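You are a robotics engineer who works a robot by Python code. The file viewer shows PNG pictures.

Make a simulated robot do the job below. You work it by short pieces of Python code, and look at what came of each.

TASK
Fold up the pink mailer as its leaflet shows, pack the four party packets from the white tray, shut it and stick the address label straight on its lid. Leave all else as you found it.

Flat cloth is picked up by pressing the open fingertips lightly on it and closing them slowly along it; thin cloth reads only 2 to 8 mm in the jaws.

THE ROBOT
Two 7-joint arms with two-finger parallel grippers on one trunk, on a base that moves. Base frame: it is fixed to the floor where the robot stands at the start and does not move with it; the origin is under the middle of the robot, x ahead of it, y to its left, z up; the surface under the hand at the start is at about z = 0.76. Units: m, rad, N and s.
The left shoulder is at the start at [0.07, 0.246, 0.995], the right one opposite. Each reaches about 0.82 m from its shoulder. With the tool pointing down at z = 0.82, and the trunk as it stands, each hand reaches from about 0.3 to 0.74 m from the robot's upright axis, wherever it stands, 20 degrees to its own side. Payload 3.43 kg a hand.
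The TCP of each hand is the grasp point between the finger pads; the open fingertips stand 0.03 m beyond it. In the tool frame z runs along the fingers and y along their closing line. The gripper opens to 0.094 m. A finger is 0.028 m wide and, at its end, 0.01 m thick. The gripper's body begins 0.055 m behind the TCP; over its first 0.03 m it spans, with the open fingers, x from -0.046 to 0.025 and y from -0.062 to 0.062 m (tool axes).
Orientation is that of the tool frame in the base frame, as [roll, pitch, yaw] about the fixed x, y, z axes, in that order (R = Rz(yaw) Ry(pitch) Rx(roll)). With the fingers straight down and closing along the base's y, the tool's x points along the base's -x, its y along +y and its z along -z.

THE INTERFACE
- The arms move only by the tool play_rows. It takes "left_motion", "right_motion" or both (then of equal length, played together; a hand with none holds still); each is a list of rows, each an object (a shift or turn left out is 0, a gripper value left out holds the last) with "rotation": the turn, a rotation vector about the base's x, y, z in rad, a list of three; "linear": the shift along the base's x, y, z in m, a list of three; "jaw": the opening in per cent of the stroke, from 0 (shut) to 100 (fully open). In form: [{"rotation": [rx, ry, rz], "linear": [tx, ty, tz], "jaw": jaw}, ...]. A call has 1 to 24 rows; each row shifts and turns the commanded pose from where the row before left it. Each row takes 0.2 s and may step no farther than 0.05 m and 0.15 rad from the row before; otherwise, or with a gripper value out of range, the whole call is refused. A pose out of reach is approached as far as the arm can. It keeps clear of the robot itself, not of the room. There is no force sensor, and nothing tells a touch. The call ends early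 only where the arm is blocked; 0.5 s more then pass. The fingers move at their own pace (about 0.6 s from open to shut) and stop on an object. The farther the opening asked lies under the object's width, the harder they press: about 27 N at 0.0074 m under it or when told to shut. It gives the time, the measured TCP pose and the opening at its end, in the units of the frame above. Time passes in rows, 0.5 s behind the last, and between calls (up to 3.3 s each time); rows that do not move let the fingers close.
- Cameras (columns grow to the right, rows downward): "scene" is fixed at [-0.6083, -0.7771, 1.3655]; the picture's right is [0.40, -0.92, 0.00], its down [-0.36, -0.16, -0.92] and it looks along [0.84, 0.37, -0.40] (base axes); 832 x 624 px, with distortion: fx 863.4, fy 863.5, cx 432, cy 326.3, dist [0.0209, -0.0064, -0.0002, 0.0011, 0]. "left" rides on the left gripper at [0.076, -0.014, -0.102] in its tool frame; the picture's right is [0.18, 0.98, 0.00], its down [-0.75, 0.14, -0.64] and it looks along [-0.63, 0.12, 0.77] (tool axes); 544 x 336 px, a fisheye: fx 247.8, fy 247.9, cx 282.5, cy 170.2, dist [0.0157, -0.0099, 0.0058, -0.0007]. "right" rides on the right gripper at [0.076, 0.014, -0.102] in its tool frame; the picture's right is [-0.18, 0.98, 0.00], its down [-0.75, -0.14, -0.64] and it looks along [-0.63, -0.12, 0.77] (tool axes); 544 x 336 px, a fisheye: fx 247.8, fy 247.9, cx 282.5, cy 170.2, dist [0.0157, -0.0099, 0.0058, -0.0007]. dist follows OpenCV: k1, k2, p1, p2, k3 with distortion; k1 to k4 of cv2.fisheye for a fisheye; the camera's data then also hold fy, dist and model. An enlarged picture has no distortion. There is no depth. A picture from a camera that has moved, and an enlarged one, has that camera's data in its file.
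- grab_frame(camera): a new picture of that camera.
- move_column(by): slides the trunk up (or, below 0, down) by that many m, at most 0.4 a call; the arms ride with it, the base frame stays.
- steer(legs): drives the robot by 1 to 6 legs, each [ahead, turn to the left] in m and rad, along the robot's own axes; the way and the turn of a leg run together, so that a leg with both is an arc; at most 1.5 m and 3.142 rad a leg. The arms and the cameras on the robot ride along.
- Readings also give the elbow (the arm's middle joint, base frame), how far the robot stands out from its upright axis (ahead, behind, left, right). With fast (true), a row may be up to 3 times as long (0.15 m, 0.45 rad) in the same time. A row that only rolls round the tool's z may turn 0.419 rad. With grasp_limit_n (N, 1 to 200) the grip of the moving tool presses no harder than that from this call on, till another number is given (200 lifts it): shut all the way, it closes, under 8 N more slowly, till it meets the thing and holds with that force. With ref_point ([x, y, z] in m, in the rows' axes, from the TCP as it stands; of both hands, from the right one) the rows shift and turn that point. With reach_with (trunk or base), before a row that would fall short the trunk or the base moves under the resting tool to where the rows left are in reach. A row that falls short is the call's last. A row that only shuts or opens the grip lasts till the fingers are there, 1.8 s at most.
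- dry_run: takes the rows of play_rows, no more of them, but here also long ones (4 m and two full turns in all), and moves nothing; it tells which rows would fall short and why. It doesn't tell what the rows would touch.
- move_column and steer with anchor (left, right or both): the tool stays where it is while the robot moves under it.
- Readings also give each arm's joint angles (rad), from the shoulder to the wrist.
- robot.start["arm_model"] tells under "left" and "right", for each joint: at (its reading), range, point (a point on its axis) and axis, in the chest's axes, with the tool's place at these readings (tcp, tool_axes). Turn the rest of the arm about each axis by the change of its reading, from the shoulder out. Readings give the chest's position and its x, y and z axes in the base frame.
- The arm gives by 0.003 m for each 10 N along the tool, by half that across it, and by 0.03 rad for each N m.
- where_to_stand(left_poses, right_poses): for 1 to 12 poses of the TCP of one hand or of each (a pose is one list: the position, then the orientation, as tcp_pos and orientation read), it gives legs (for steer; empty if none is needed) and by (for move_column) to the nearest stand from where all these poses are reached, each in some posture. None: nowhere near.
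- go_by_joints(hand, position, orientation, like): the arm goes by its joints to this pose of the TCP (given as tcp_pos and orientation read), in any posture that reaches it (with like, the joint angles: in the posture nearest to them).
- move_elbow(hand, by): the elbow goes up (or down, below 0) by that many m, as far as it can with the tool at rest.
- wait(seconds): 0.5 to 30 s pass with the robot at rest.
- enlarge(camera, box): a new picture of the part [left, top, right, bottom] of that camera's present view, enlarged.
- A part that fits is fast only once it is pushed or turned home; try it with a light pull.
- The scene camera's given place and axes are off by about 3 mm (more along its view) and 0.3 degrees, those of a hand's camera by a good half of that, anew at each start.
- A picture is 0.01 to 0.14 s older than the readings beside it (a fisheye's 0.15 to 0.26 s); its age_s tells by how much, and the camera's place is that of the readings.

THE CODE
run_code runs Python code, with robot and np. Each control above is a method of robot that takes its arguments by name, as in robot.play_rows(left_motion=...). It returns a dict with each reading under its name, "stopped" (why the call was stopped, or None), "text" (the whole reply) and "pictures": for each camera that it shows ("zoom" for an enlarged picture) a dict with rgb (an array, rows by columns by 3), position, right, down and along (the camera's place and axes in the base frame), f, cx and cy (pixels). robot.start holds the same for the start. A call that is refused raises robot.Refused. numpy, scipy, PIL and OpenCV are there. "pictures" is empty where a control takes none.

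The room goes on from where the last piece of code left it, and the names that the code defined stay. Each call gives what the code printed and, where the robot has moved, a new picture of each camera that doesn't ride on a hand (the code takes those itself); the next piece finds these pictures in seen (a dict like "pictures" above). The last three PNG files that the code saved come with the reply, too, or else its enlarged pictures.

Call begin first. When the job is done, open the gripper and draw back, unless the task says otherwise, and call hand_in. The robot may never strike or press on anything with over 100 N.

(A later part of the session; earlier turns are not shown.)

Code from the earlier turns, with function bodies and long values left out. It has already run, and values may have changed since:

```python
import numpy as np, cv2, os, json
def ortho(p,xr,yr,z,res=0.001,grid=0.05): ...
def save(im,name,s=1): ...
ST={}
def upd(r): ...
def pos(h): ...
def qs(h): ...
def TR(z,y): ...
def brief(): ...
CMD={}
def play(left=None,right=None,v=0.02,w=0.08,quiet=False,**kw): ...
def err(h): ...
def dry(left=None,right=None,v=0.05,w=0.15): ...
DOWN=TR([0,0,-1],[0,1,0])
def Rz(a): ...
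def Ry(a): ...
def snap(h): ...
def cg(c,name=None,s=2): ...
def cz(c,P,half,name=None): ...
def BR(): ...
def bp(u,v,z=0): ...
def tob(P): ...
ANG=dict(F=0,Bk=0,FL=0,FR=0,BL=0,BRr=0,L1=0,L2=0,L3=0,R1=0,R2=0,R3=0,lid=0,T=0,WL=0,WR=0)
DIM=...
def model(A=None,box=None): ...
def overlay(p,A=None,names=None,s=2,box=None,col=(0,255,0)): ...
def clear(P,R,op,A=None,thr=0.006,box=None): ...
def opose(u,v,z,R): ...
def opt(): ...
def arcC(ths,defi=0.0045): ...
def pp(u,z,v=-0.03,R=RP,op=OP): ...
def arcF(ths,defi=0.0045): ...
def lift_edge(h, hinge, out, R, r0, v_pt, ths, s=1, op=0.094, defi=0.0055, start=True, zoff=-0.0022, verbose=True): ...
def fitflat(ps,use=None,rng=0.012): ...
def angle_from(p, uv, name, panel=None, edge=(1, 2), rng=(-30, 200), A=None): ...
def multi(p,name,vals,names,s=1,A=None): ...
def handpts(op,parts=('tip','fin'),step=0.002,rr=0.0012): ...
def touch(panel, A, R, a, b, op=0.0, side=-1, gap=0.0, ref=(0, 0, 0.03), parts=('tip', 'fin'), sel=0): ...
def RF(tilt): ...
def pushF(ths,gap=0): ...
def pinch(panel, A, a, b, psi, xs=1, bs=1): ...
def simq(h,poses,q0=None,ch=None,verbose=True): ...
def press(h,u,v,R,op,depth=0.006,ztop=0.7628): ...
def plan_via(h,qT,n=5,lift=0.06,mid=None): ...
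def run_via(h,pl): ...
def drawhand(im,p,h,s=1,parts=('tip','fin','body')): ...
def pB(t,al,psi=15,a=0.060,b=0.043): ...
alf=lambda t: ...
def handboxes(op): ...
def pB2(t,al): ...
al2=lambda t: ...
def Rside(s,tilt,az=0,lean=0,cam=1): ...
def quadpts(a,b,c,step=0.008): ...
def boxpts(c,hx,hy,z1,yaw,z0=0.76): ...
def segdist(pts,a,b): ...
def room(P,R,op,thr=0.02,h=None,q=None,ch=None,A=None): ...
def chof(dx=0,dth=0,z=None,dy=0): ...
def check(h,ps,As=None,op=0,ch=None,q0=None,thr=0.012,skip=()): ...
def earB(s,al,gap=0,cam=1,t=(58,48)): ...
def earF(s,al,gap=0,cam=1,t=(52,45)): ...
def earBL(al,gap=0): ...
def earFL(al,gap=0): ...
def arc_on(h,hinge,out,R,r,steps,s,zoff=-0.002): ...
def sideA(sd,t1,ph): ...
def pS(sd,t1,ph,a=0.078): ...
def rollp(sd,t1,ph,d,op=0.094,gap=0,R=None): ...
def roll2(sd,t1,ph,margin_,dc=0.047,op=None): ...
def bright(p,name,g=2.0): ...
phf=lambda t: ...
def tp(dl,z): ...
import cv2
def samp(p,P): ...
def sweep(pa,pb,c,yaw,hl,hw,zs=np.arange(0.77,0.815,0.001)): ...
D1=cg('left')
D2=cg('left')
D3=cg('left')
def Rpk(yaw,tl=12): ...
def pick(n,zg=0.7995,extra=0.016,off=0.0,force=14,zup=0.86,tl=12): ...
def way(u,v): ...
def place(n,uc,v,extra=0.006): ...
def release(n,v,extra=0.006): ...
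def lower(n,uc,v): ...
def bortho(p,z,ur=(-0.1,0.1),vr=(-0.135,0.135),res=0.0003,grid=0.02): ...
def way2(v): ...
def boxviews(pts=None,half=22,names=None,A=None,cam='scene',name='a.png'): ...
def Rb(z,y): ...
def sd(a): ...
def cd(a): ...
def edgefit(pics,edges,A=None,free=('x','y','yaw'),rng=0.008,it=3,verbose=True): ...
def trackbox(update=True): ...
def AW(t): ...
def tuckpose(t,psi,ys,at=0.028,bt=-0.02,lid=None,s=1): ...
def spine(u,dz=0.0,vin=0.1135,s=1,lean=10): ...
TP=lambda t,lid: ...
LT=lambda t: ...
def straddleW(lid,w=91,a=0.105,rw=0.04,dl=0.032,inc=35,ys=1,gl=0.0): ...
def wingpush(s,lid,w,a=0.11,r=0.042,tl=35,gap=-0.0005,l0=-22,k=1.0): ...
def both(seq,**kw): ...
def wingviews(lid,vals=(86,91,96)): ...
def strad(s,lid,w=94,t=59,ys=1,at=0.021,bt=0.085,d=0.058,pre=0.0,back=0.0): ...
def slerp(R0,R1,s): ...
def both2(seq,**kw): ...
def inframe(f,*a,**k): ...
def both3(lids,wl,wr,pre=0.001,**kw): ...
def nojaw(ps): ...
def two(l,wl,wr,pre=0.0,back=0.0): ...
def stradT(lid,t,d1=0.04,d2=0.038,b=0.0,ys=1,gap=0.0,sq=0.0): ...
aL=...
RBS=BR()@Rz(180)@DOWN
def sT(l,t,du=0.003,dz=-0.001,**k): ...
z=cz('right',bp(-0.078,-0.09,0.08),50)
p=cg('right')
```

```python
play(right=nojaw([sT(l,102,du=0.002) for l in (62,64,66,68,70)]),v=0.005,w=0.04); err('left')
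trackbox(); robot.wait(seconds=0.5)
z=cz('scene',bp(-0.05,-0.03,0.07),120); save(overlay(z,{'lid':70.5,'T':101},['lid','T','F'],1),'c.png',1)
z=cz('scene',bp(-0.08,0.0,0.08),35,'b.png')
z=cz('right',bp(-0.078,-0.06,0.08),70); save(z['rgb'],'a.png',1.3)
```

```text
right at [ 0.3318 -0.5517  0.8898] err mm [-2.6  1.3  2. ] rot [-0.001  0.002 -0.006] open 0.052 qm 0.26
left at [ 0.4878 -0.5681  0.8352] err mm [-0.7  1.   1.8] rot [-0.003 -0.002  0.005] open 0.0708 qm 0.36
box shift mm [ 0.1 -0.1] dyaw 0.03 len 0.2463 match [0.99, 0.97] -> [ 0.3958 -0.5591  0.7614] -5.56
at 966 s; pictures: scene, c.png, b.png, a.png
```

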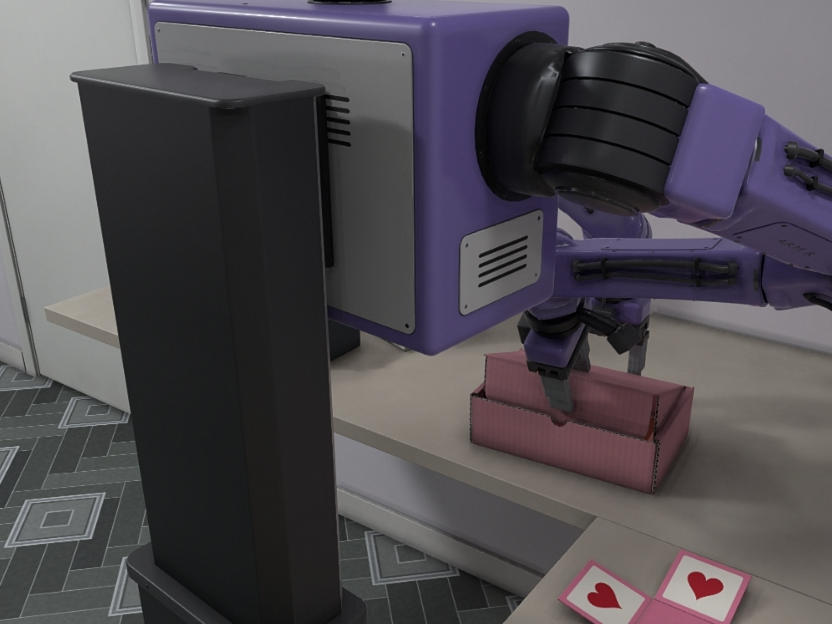

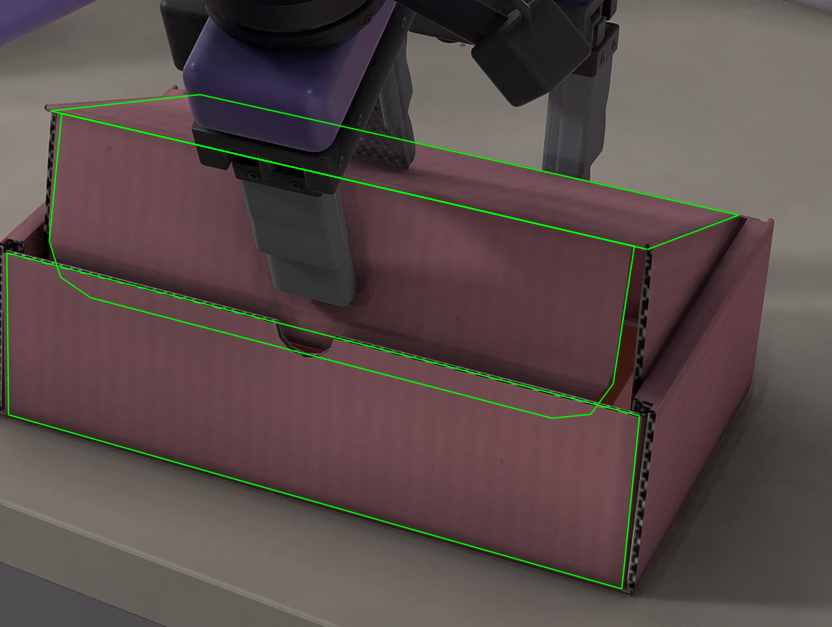

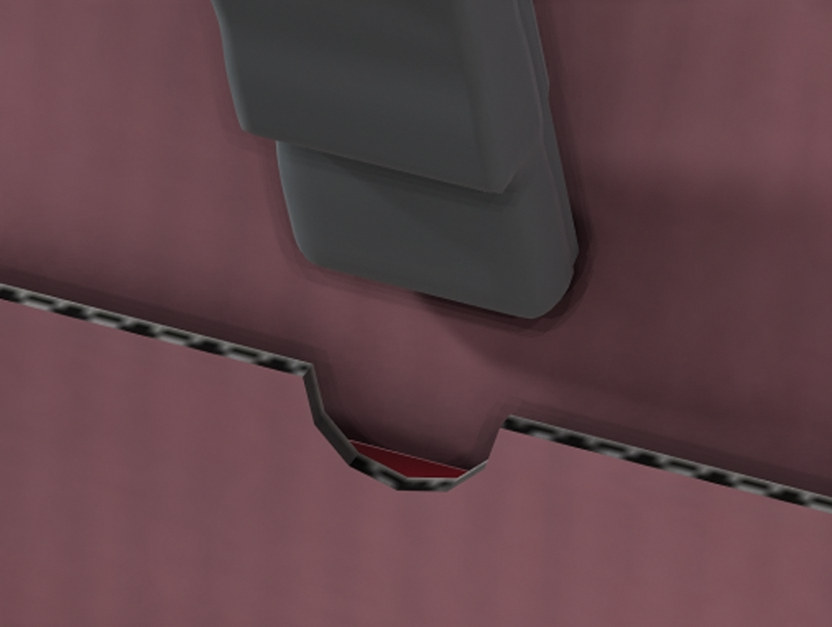

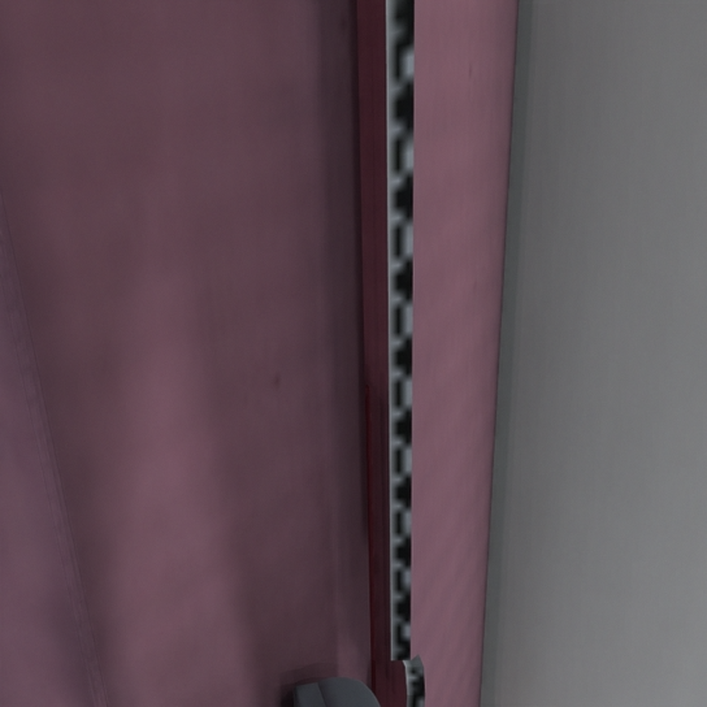

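```python
def lidpress(lid,tilt=20,op=0.08,d1=0.04,b=0.0,du=0.002,dz=-0.001):
    O,A,Bv,N=model({'lid':lid})['lid'][0]; Pb=O+A*(DIM['lid']-d1)+Bv*b-N*0.0014
    R=BR()@TR([sd(tilt),0,-cd(tilt)],[-1,0,0])
    return (Pb-R@np.array([0,-op/2,0.0297])+BR()@[du,0,dz],R,op/0.094*100)
R=CMD['right'][1]; print((BR().T@R).round(2), tob(CMD['right'][0]), tob(lidpress(70,28.5,0.0513)[0]))
play(right=[lidpress(70,27,0.058),lidpress(70,24,0.066),lidpress(70.5,21,0.074),lidpress(71,19,0.082)],v=0.004,w=0.04)
robot.wait(seconds=0.5); trackbox()
z=cz('scene',bp(-0.05,-0.03,0.07),120); save(overlay(z,{'lid':71,'T':98},['lid','T','F'],1),'b.png',1)
play(right=nojaw([lidpress(l,19,0.082) for l in (74,77,80,82)]),v=0.005); err('left')
robot.wait(seconds=0.5); trackbox()
z=cz('scene',bp(-0.05,-0.03,0.07),120); save(overlay(z,{'lid':82,'T':94},['lid','T','F'],1),'c.png',1)
```

```text
[[-0.   -0.88  0.48]
 [-1.    0.   -0.  ]
 [ 0.   -0.48 -0.88]] [-0.0617  0.0001  0.1264] [-0.0616 -0.      0.1266]
right at [ 0.3218 -0.5513  0.8894] err mm [-0.4  0.6  2.4] rot [-0.003 -0.006 -0.007] open 0.0821 qm 0.28
box shift mm [-3.6 -0.1] dyaw 0.03 len 0.2461 match [0.99, 0.97] -> [ 0.3922 -0.5588  0.7614] -5.53
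right at [ 0.3108 -0.5499  0.866 ] err mm [-2.2  1.3  0.2] rot [-0.001 -0.005 -0.006] open 0.0823 qm 0.3
left at [ 0.4875 -0.568   0.8352] err mm [-1.   1.1  1.8] rot [-0.003  0.001  0.006] open 0.0708 qm 0.36
box shift mm [-3.   0.4] dyaw -0.04 len 0.2463 match [0.99, 0.97] -> [ 0.3893 -0.5582  0.7614] -5.56
at 971 s; pictures: scene, b.png, c.png
```

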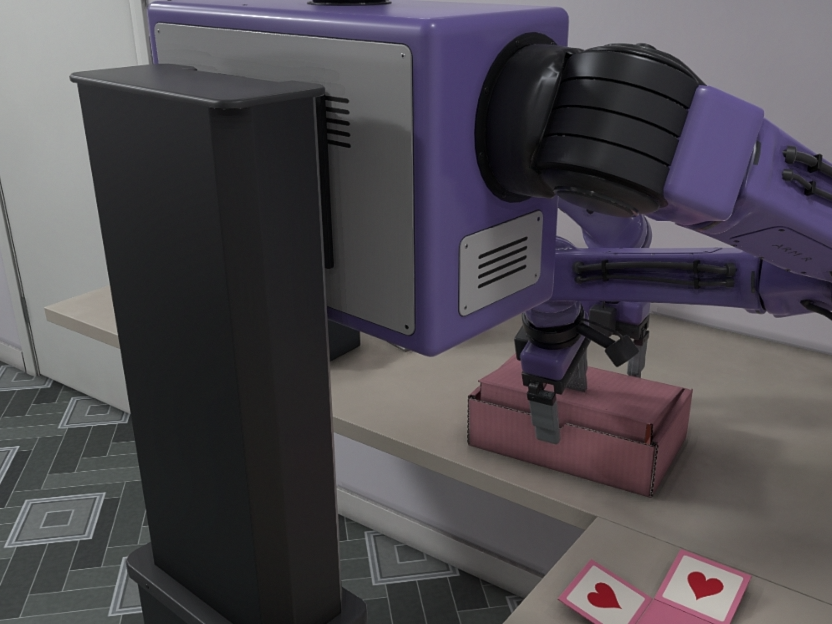

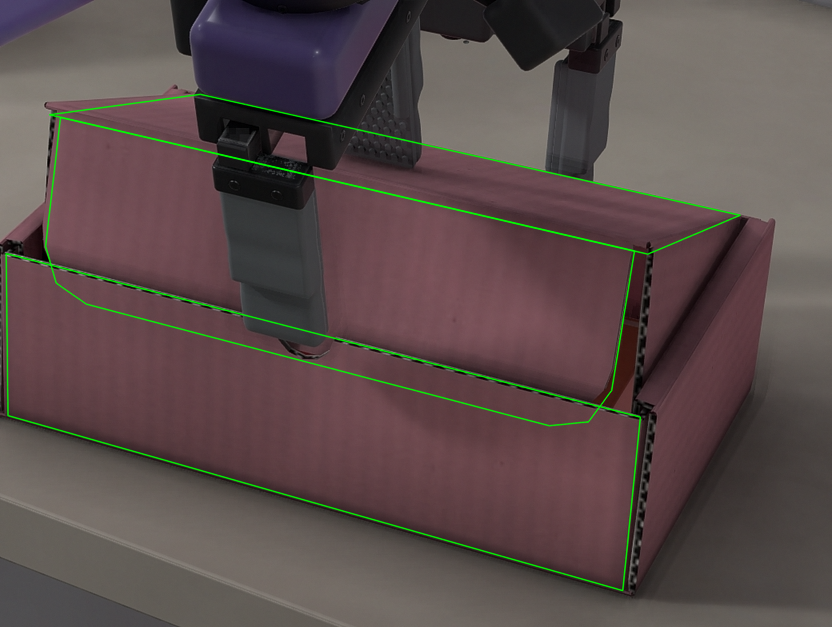

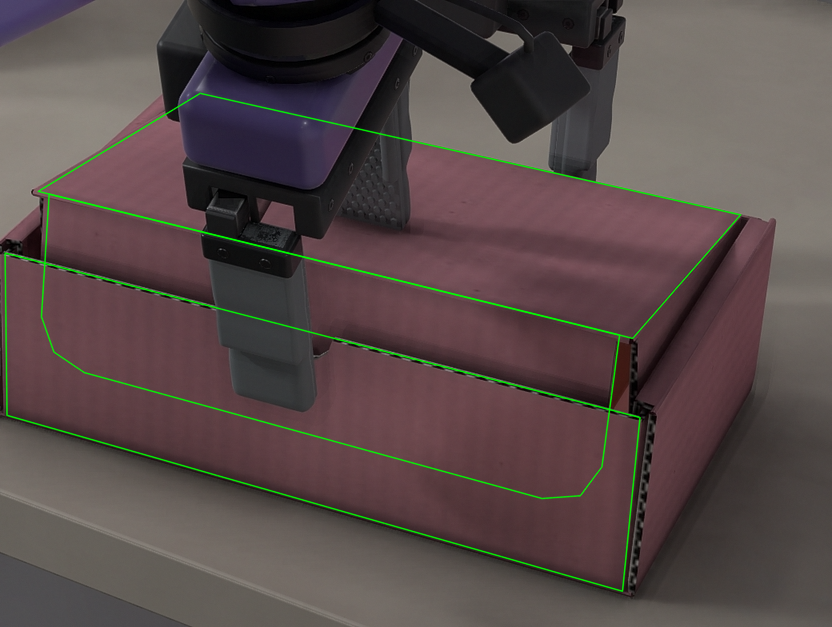

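```python
play(right=nojaw([lidpress(l,19,0.082,du=0.005) for l in (84,86,88,90)]),v=0.004)
play(right=nojaw([lidpress(91,19,0.082,du=0.005,dz=-0.002)]),v=0.003)
robot.wait(seconds=3); trackbox()
z=cz('scene',bp(-0.03,-0.02,0.05),130); save(overlay(z,{'lid':90.5,'T':88},['lid','F'],1),'c.png',1)
z=cz('scene',bp(-0.08,-0.115,0.06),30,'b.png')
```

```text
right at [ 0.3101 -0.5506  0.8505] err mm [-1.5  0.   0.6] rot [-0.    -0.004 -0.006] open 0.0823 qm 0.33
right at [ 0.3092 -0.5502  0.849 ] err mm [-2.4  0.4  2.1] rot [-0.001 -0.005 -0.007] open 0.0823 qm 0.34
box shift mm [-0.2 -0.1] dyaw -0.0 len 0.2462 match [0.99, 0.9] -> [ 0.3891 -0.5583  0.7614] -5.56
at 975 s; pictures: scene, c.png, b.png
```

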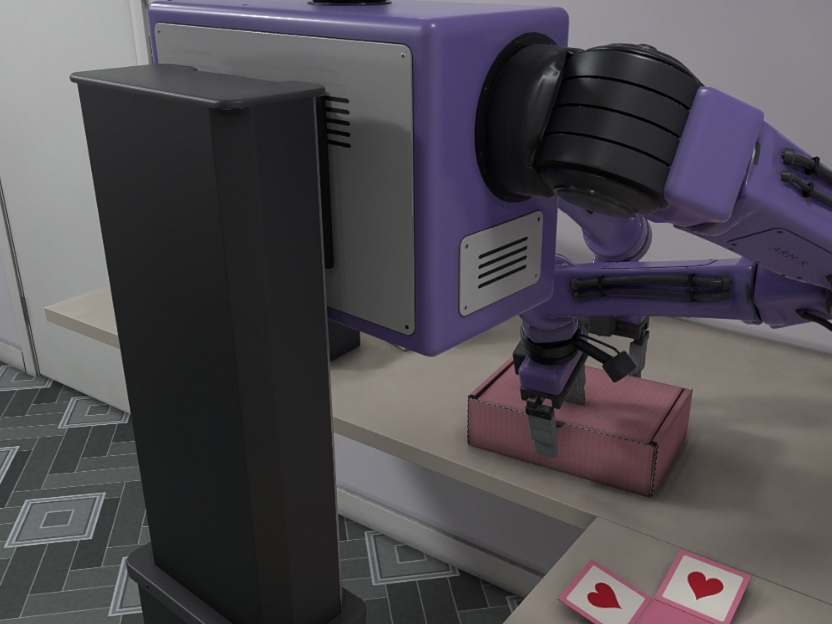

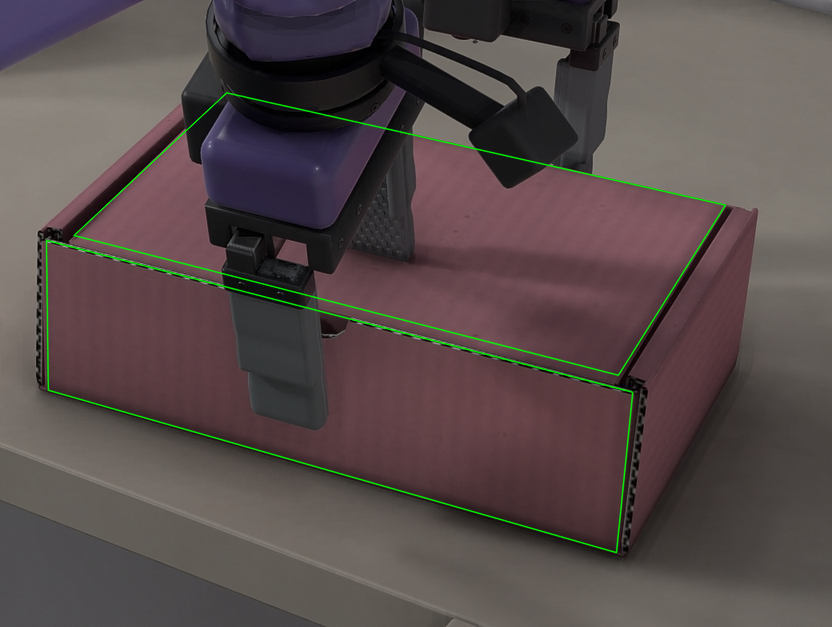

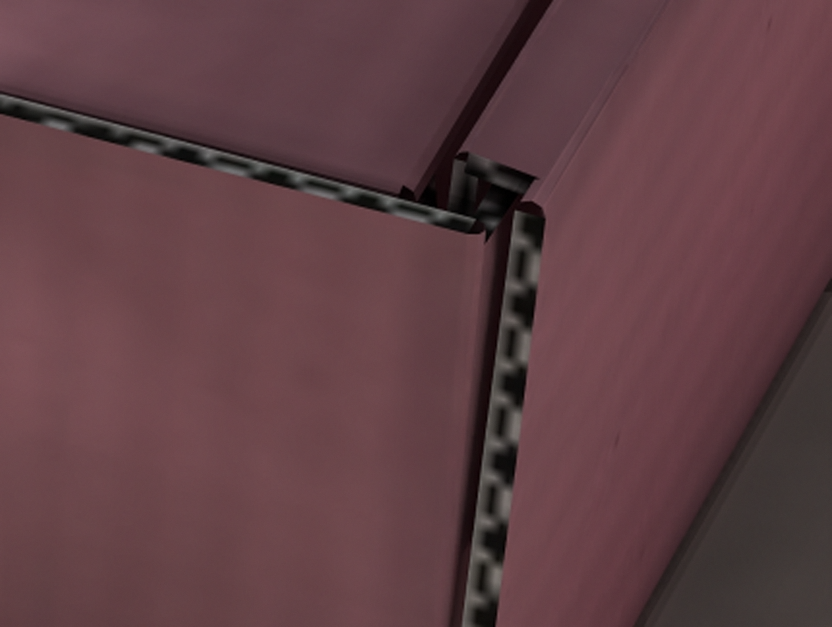

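```python
ANG.update(lid=90.5,T=88,WL=89,WR=89)
P,R=CMD['right']
z0=cz('scene',bp(-0.075,-0.105,0.07),22)
play(right=[(P+[0,0,0.02],R)],v=0.004)
robot.wait(seconds=0.5); z1=cz('scene',bp(-0.075,-0.105,0.07),22)
robot.wait(seconds=10); z2=cz('scene',bp(-0.075,-0.105,0.07),22)
save(np.hstack([cv2.resize(z['rgb'],None,fx=0.62,fy=0.62,interpolation=cv2.INTER_AREA) for z in (z0,z1,z2)]),'a.png',1)
p=cg('right'); save(overlay(p,ANG,['lid','F'],2),'b.png',1)
z=cz('right',bp(-0.078,-0.07,0.073),70); save(multi(z,'F',[84,86.5,90],['F','lid'],1.3),'c.png',1); trackbox()
```

```text
right at [ 0.3105 -0.5496  0.8678] err mm [-1.1  1.   0.9] rot [ 0.001 -0.001 -0.009] open 0.0818 qm 0.3
box shift mm [0.1 0.1] dyaw 0.05 len 0.2462 match [0.99, 0.97] -> [ 0.3892 -0.5582  0.7614] -5.52
at 987 s; pictures: scene, a.png, b.png, c.png
```

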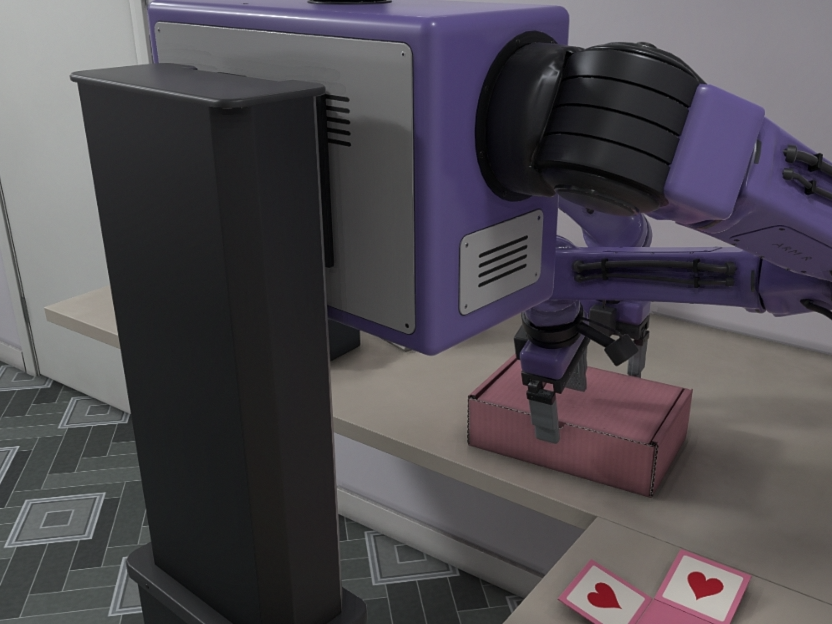

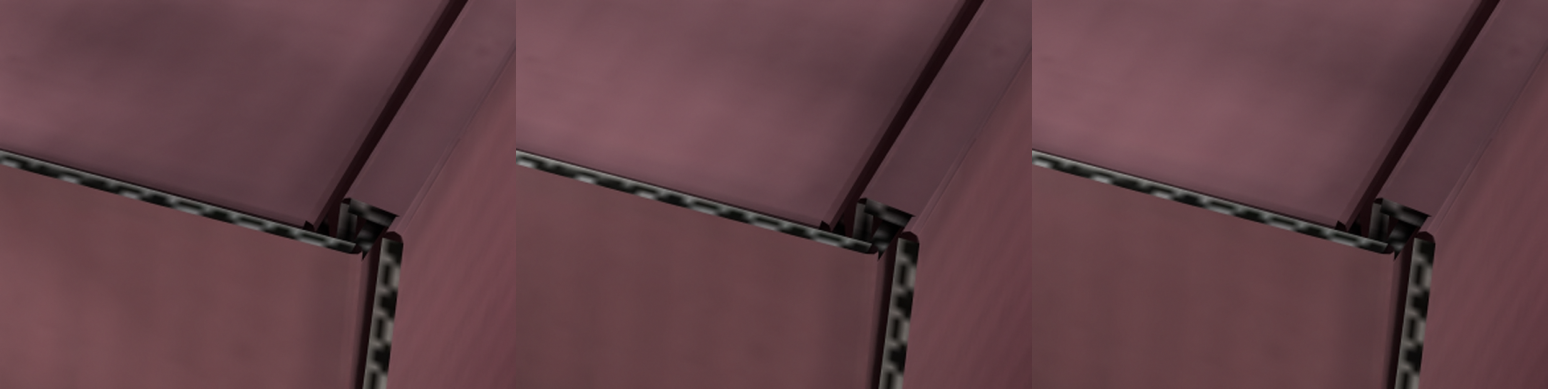

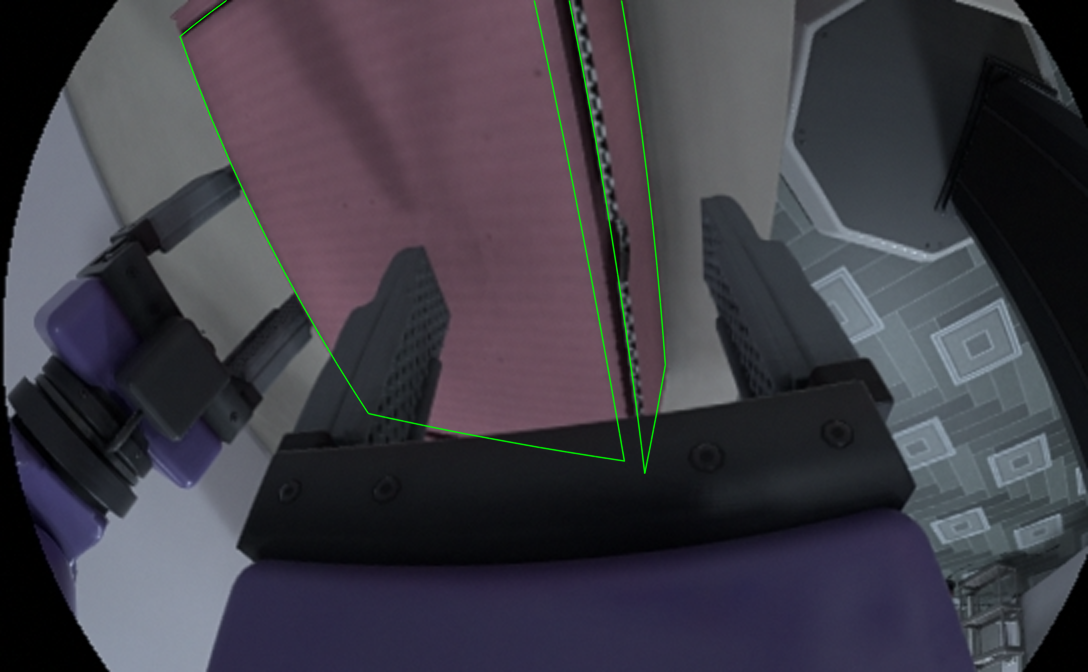

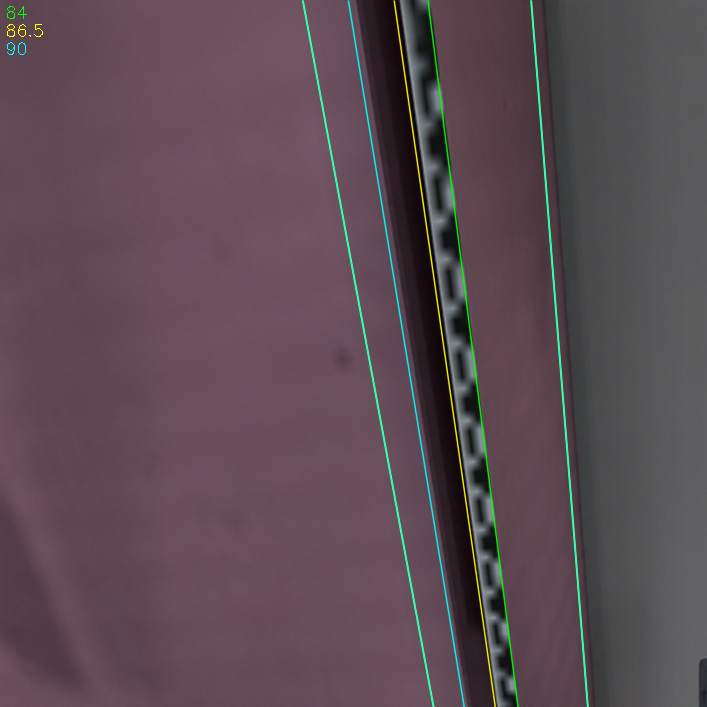

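```python
RBS=BR()@Rz(180)@DOWN
play(left=[(bp(0.0955,0.0,0.072),RBS)],v=0.003)
RF=BR()@TR([sd(12),0,-cd(12)],[-1,0,0])
def fA(u,z=0.056): return (bp(u,0,z)-RF@np.array([0,0.041,0.0297]),RF)
print(tob(pos('right')),tob(fA(-0.095)[0]),clear(*fA(-0.081,0.062),0.082,thr=0.01))
play(right=[fA(-0.097,0.066),fA(-0.09,0.062)],v=0.005,w=0.05)
for u in (-0.085,-0.082,-0.079,-0.077,-0.075):
    play(right=[fA(u,0.062)],v=0.003,quiet=True); e=BR().T@(pos('right')-CMD['right'][0]); el=BR().T@(pos('left')-CMD['left'][0]); print(u,(e*1000).round(1),(el*1000).round(1),ST['right_opening'])
trackbox(False); robot.wait(seconds=0.5)
z=cz('right',bp(-0.078,-0.07,0.073),70); save(multi(z,'F',[84,86.5,90],['F','lid'],1.3),'c.png',1)
z=cz('scene',bp(-0.08,-0.115,0.06),30,'b.png')
```

```text
left at [ 0.4839 -0.5664  0.8351] err mm [-0.3  1.   1.7] rot [-0.006  0.001  0.002] open 0.0708 qm 0.36
[-0.079   0.001   0.1065] [-0.0611  0.      0.0936] ['F:tip:-3.0', 'lid:tip:5.0', 'T:tip:4.7']
right at [ 0.3314 -0.5521  0.862 ] err mm [-2.   0.7  1. ] rot [ 0.002 -0.003 -0.009] open 0.0818 qm 0.42
-0.085 [-1.9  0.4  0.3] [-0.2  0.9  1.8] 0.0818
-0.082 [-2.9  1.   0.3] [-0.2  0.9  1.8] 0.0824
-0.079 [-2.8  0.3 -0.2] [-0.   1.1  2.1] 0.0822
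-0.077 [-3.8  1.   0.3] [-0.   1.1  2. ] 0.0822
-0.075 [-4.6  0.8  1.2] [1.3 1.3 1.3] 0.0825
box shift mm [2.4 0.3] dyaw 0.39 len 0.2462 match [0.98, 0.98] -> [ 0.3916 -0.5581  0.7614] -5.13
at 993 s; pictures: scene, c.png, b.png
```

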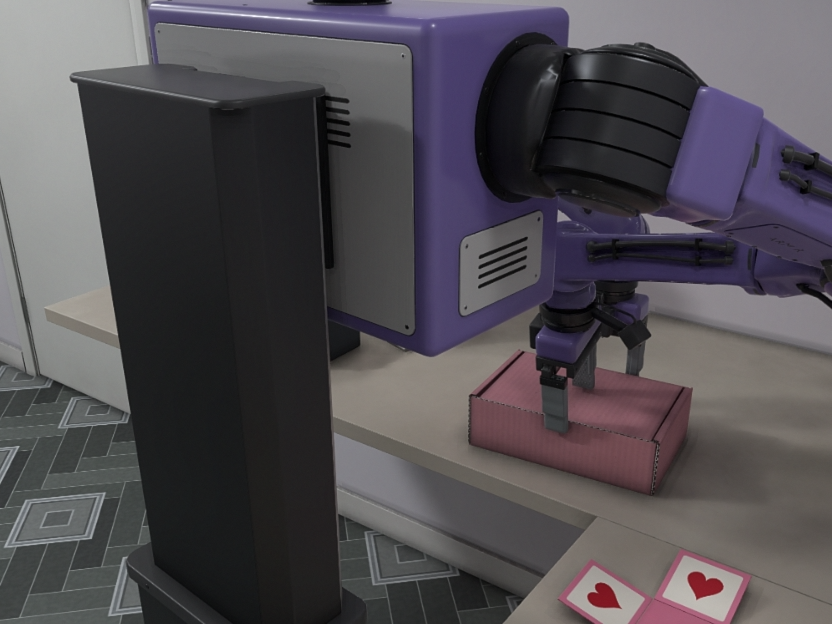

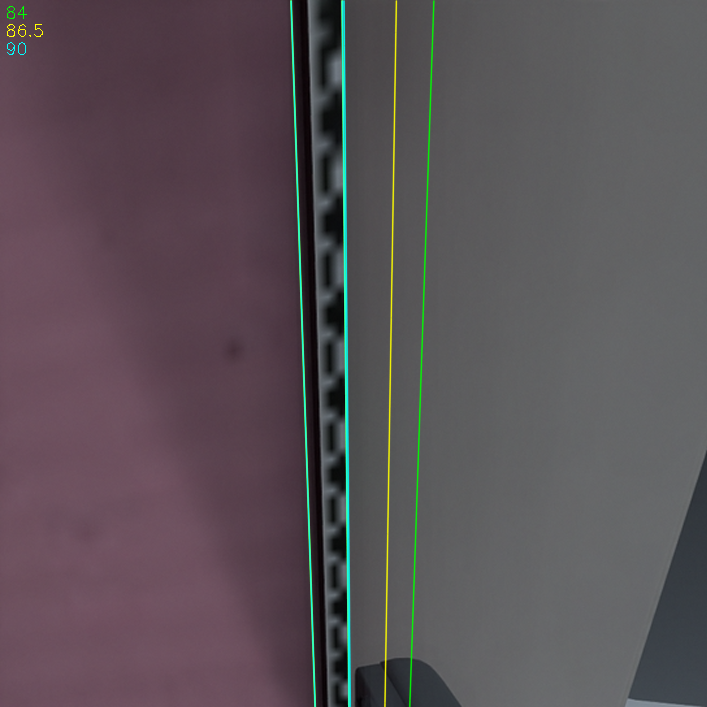

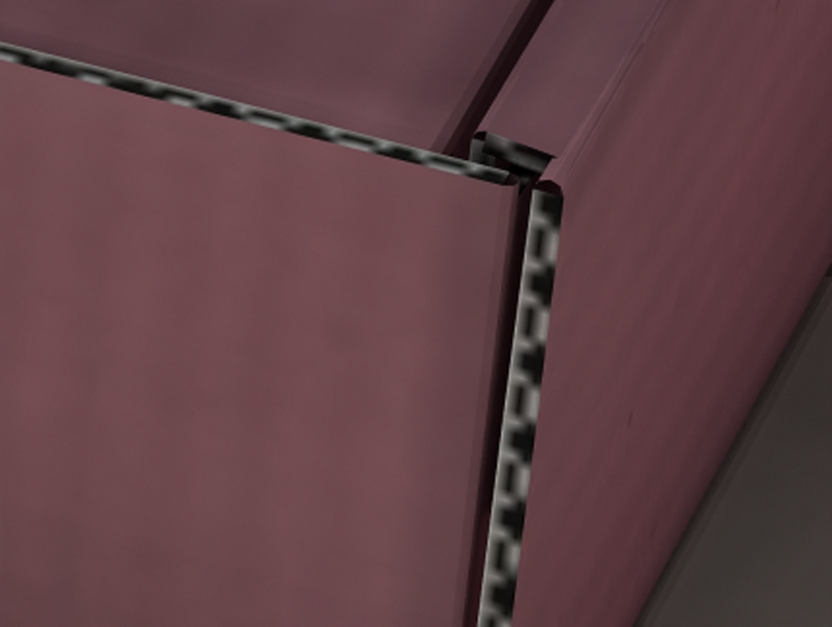

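```python
robot.wait(seconds=4)
play(right=[fA(-0.085,0.062),fA(-0.10,0.066)],v=0.004)
play(left=[(bp(0.115,0.0,0.075),RBS),(bp(0.12,0.02,0.14),RBS)],v=0.01)
robot.wait(seconds=0.5); trackbox()
z=cz('right',bp(-0.078,-0.07,0.073),70); save(multi(z,'F',[84,86.5,90],['F','lid'],1.3),'c.png',1)
z=cz('scene',bp(-0.08,-0.115,0.06),30,'b.png')
p=cg('left'); save(overlay(p,ANG,['lid','Bk'],2),'a.png',1)
```

```text
right at [ 0.3213 -0.5512  0.8657] err mm [-2.1  0.6  0.7] rot [ 0.    -0.006 -0.007] open 0.0817 qm 0.38
left at [ 0.5095 -0.5497  0.9037] err mm [-1.   0.1  2.3] rot [-0.004  0.     0.003] open 0.0708 qm 0.47
box shift mm [2.1 0.2] dyaw 0.58 len 0.2461 match [0.98, 0.97] -> [ 0.3913 -0.5581  0.7614] -4.94
at 1002 s; pictures: scene, c.png, b.png, a.png
```

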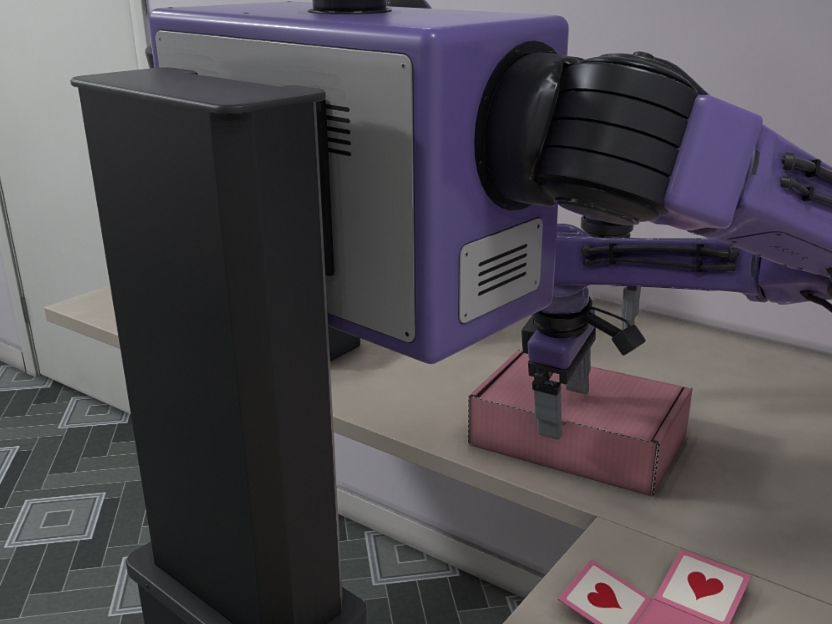

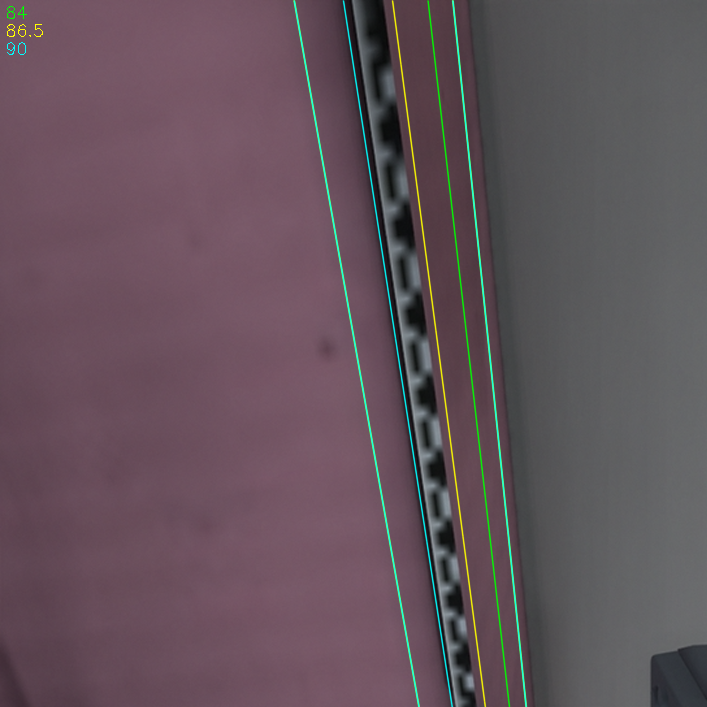

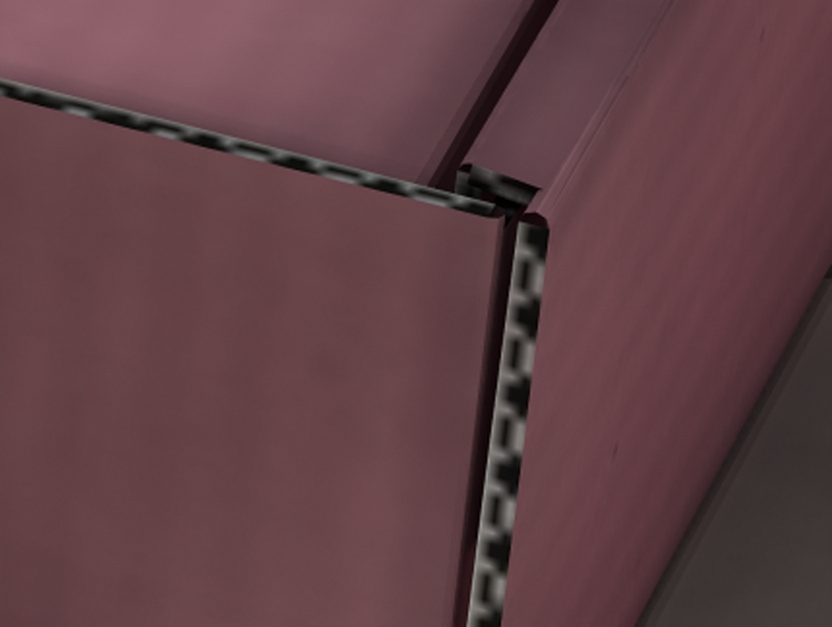

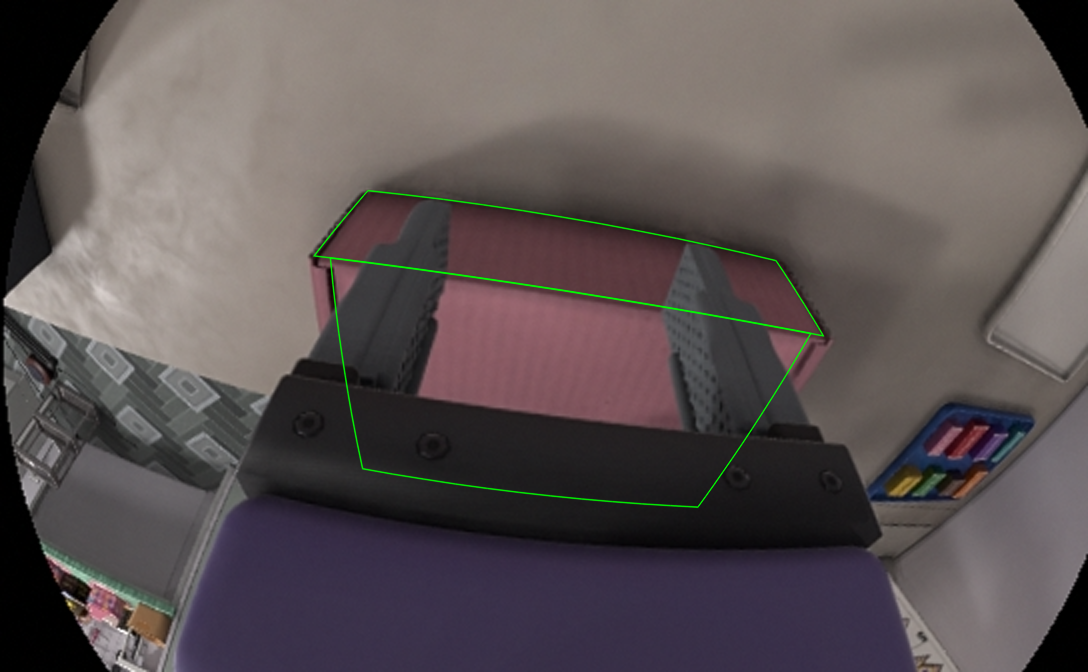

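```python
ANG['F']=89
play(right=[(CMD['right'][0]+[0,0,0.05],CMD['right'][1]),(bp(-0.03,-0.24,0.17),BR()@Rz(45)@DOWN)],v=0.03,w=0.12)
ps=[(bp(0.11,0.12,0.16),BR()@Rz(-130)@DOWN),(bp(0.08,0.24,0.16),BR()@Rz(-75)@DOWN),(np.array([0.50,-0.19,0.93]),Rz(-35)@DOWN),(np.array([0.53,-0.14,0.93]),Rz(-29)@Ry(-12)@DOWN)]
check('left',ps,op=0.09); r=dry(left=ps)
if 'every row' in r['text']:
    play(left=[(ps[0][0],ps[0][1],100)]+ps[1:],v=0.03,w=0.12)
    robot.wait(seconds=0.6); LF=cg('left'); save(LF['rgb'],'a.png',2)
    LZ=cz('left',[0.605,-0.178,0.805],65); save(LZ['rgb'],'b.png',1.6)
brief()
```

```text
right at [ 0.34   -0.7934  0.9311] err mm [-0.8  1.3 -0.3] rot [-0.004  0.002 -0.008] open 0.0817 qm 0.49
0 None [0.11 0.12 0.16] q [ 1.98  0.25  0.64  1.67 -0.87 -0.91 -0.77] m 0.65  [] []
1 None [0.08 0.24 0.16] q [ 2.24  0.34  0.28  2.   -0.89 -0.58 -0.04] m 0.52  [] []
2 None [0.077 0.376 0.169] q [ 2.44  0.51 -0.09  2.08 -0.8  -0.47  0.27] m 0.43  [] []
3 None [0.102 0.429 0.169] q [ 2.52  0.65 -0.27  2.07 -0.95 -0.23  0.2 ] m 0.44  [] []
every row is in reach
left at [ 0.5308 -0.1393  0.9308] err mm [0.8 0.7 0.8] rot [-0.004  0.     0.006] open 0.0939 qm 0.44
left [ 0.5308 -0.1393  0.9308] z [ 0.18 -0.1  -0.98] y [ 0.48  0.88 -0.  ] open 0.0939 q [ 2.52  0.61 -0.28  2.07 -0.78 -0.21  0.04] elb [ 0.36 -0.07  1.42]
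right [ 0.3396 -0.7929  0.9312] z [-0.   -0.01 -1.  ] y [-0.64  0.77 -0.  ] open 0.0817 q [ 1.29  1.19  1.5   2.02 -1.34 -1.59  0.34] elb [ 0.05 -0.94  1.21]
t 1011.0 base [0.0125, -0.4006, -0.305] chest [0.0142, -0.3976, 1.2476] stopped None
at 1012 s; pictures: scene, a.png, b.png
```

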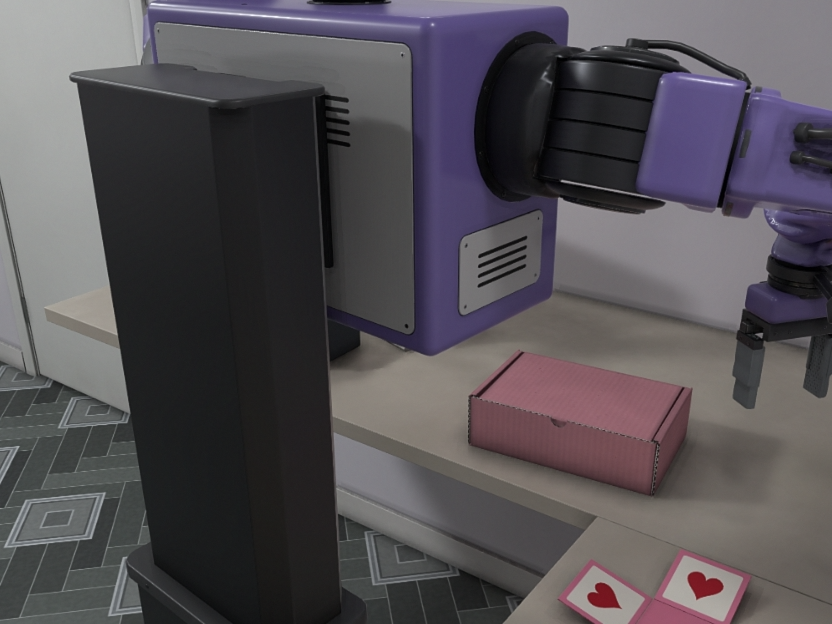

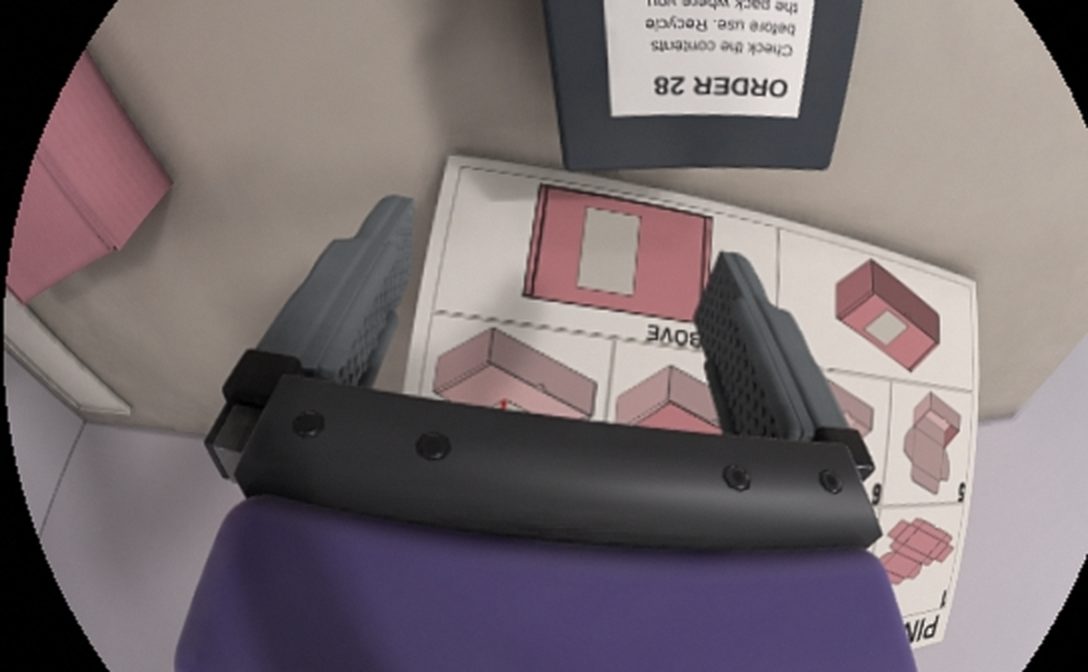

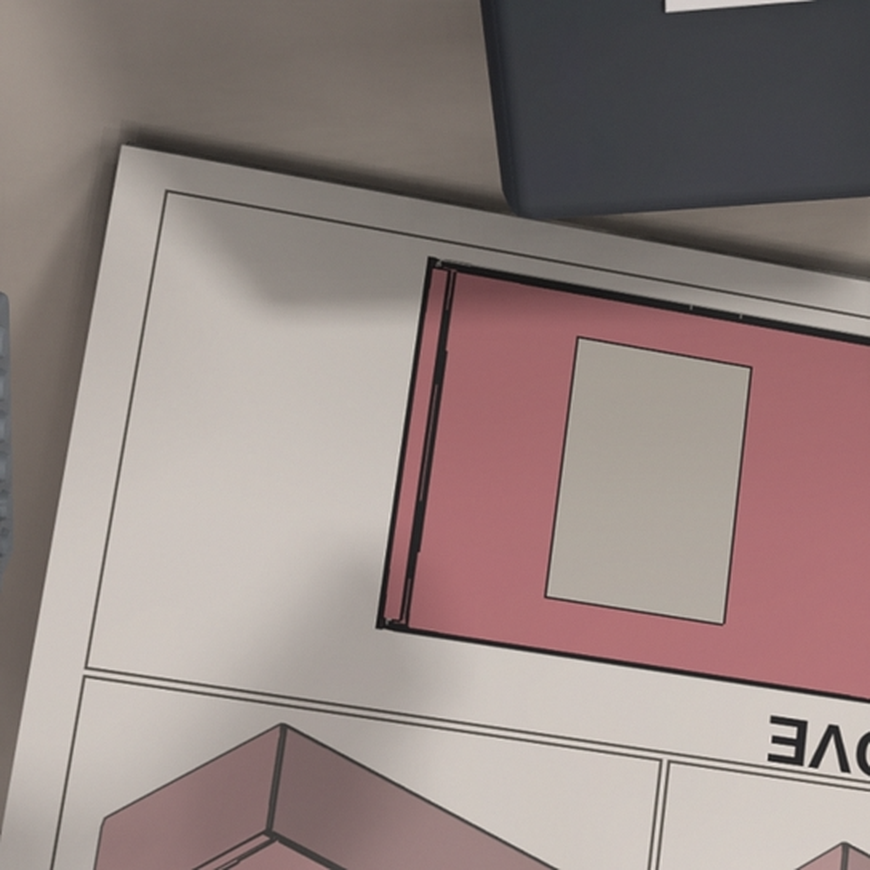

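```python
play(left=[(np.array([0.555,-0.11,0.93]),Rz(-29)@Ry(-12)@DOWN)],v=0.02)
robot.wait(seconds=0.6); LF2=cg('left')
LZ=cz('left',[0.622,-0.148,0.805],62); save(LZ['rgb'],'b.png',2); print(LZ['rgb'].shape)
```

```text
left at [ 0.5571 -0.1099  0.931 ] err mm [2.1 0.1 1. ] rot [-0.002  0.     0.003] open 0.0939 qm 0.43
(544, 544, 3)
at 1013 s; pictures: scene, b.png
```

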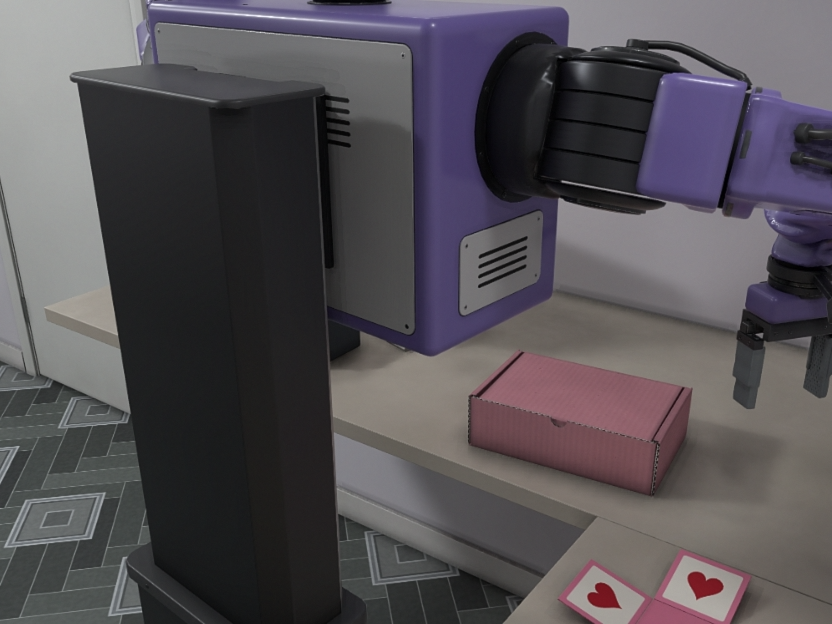

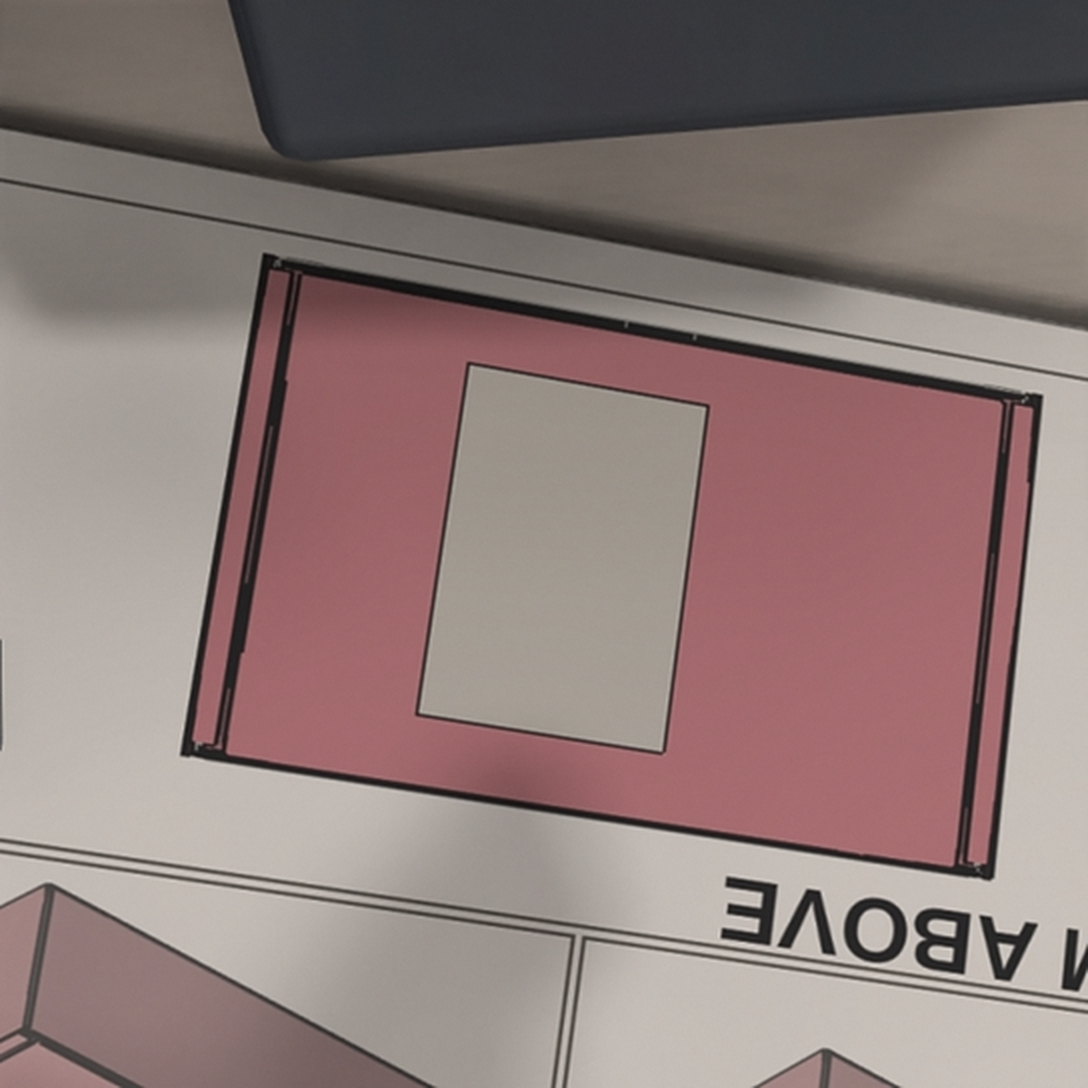

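```python
# picture is upside down: top = front (notch), left of picture = right of box
src=np.float32([[265,255],[1041,397],[992,878],[182,753]]); dst=np.float32([[-0.0808,-0.1245],[-0.0808,0.1245],[0.0808,0.1245],[0.0808,-0.1245]])
Hh=cv2.getPerspectiveTransform(src,dst)
q=cv2.perspectiveTransform(np.float32([[[469,363],[709,406],[664,753],[417,714],[626,324],[695,337]]]),Hh)[0]; print((q*1000).round(1),'centre',(q[:4].mean(0)*1000).round(1))
def sweep2(pa,pb,c,yaw,hl,hw,z0,zs):
    a,b=np.meshgrid(np.linspace(-hl,hl,70),np.linspace(-hw,hw,70)); P0=np.c_[a.ravel(),b.ravel(),0*a.ravel()]@Rz(yaw).T+[c[0],c[1],z0]
    C=np.array(pa['position']); A=samp(pa,P0).mean(1); out=[]
    for z in zs:
        P=C+(P0-C)*((z-C[2])/(z0-C[2])); B=samp(pb,P).mean(1); out.append(np.corrcoef(A,B)[0,1])
    i=np.nanargmax(out); return float(round(zs[i],4)),float(round(out[i],2))
zs=np.arange(0.81,0.86,0.0005)
for c in ((0.455,-0.067),(0.485,-0.073),(0.51,-0.078)):
    print(c,sweep2(D2,D1,c,-12,0.012,0.03,0.83,zs),sweep2(D2,D3,c,-12,0.012,0.03,0.83,zs))
save(np.hstack([np.array(ortho(p,(0.41,0.59),(-0.16,0.0),0.83,0.0003,0.01)) for p in (D2,D1)]),'a.png',1)
```

```text
[[-57.5 -58. ]
 [-57.5  18.1]
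 [ 57.4  18. ]
 [ 57.5 -57.9]
 [-79.8 -11.3]
 [-79.7  10.9]] centre [ -0. -20.]
(0.455, -0.067) (0.8365, 0.92) (0.8335, 0.86)
(0.485, -0.073) (0.8365, 0.82) (0.8335, 0.84)
(0.51, -0.078) (0.8365, 0.86) (0.8335, 0.88)
at 1013 s; pictures: a.png
```

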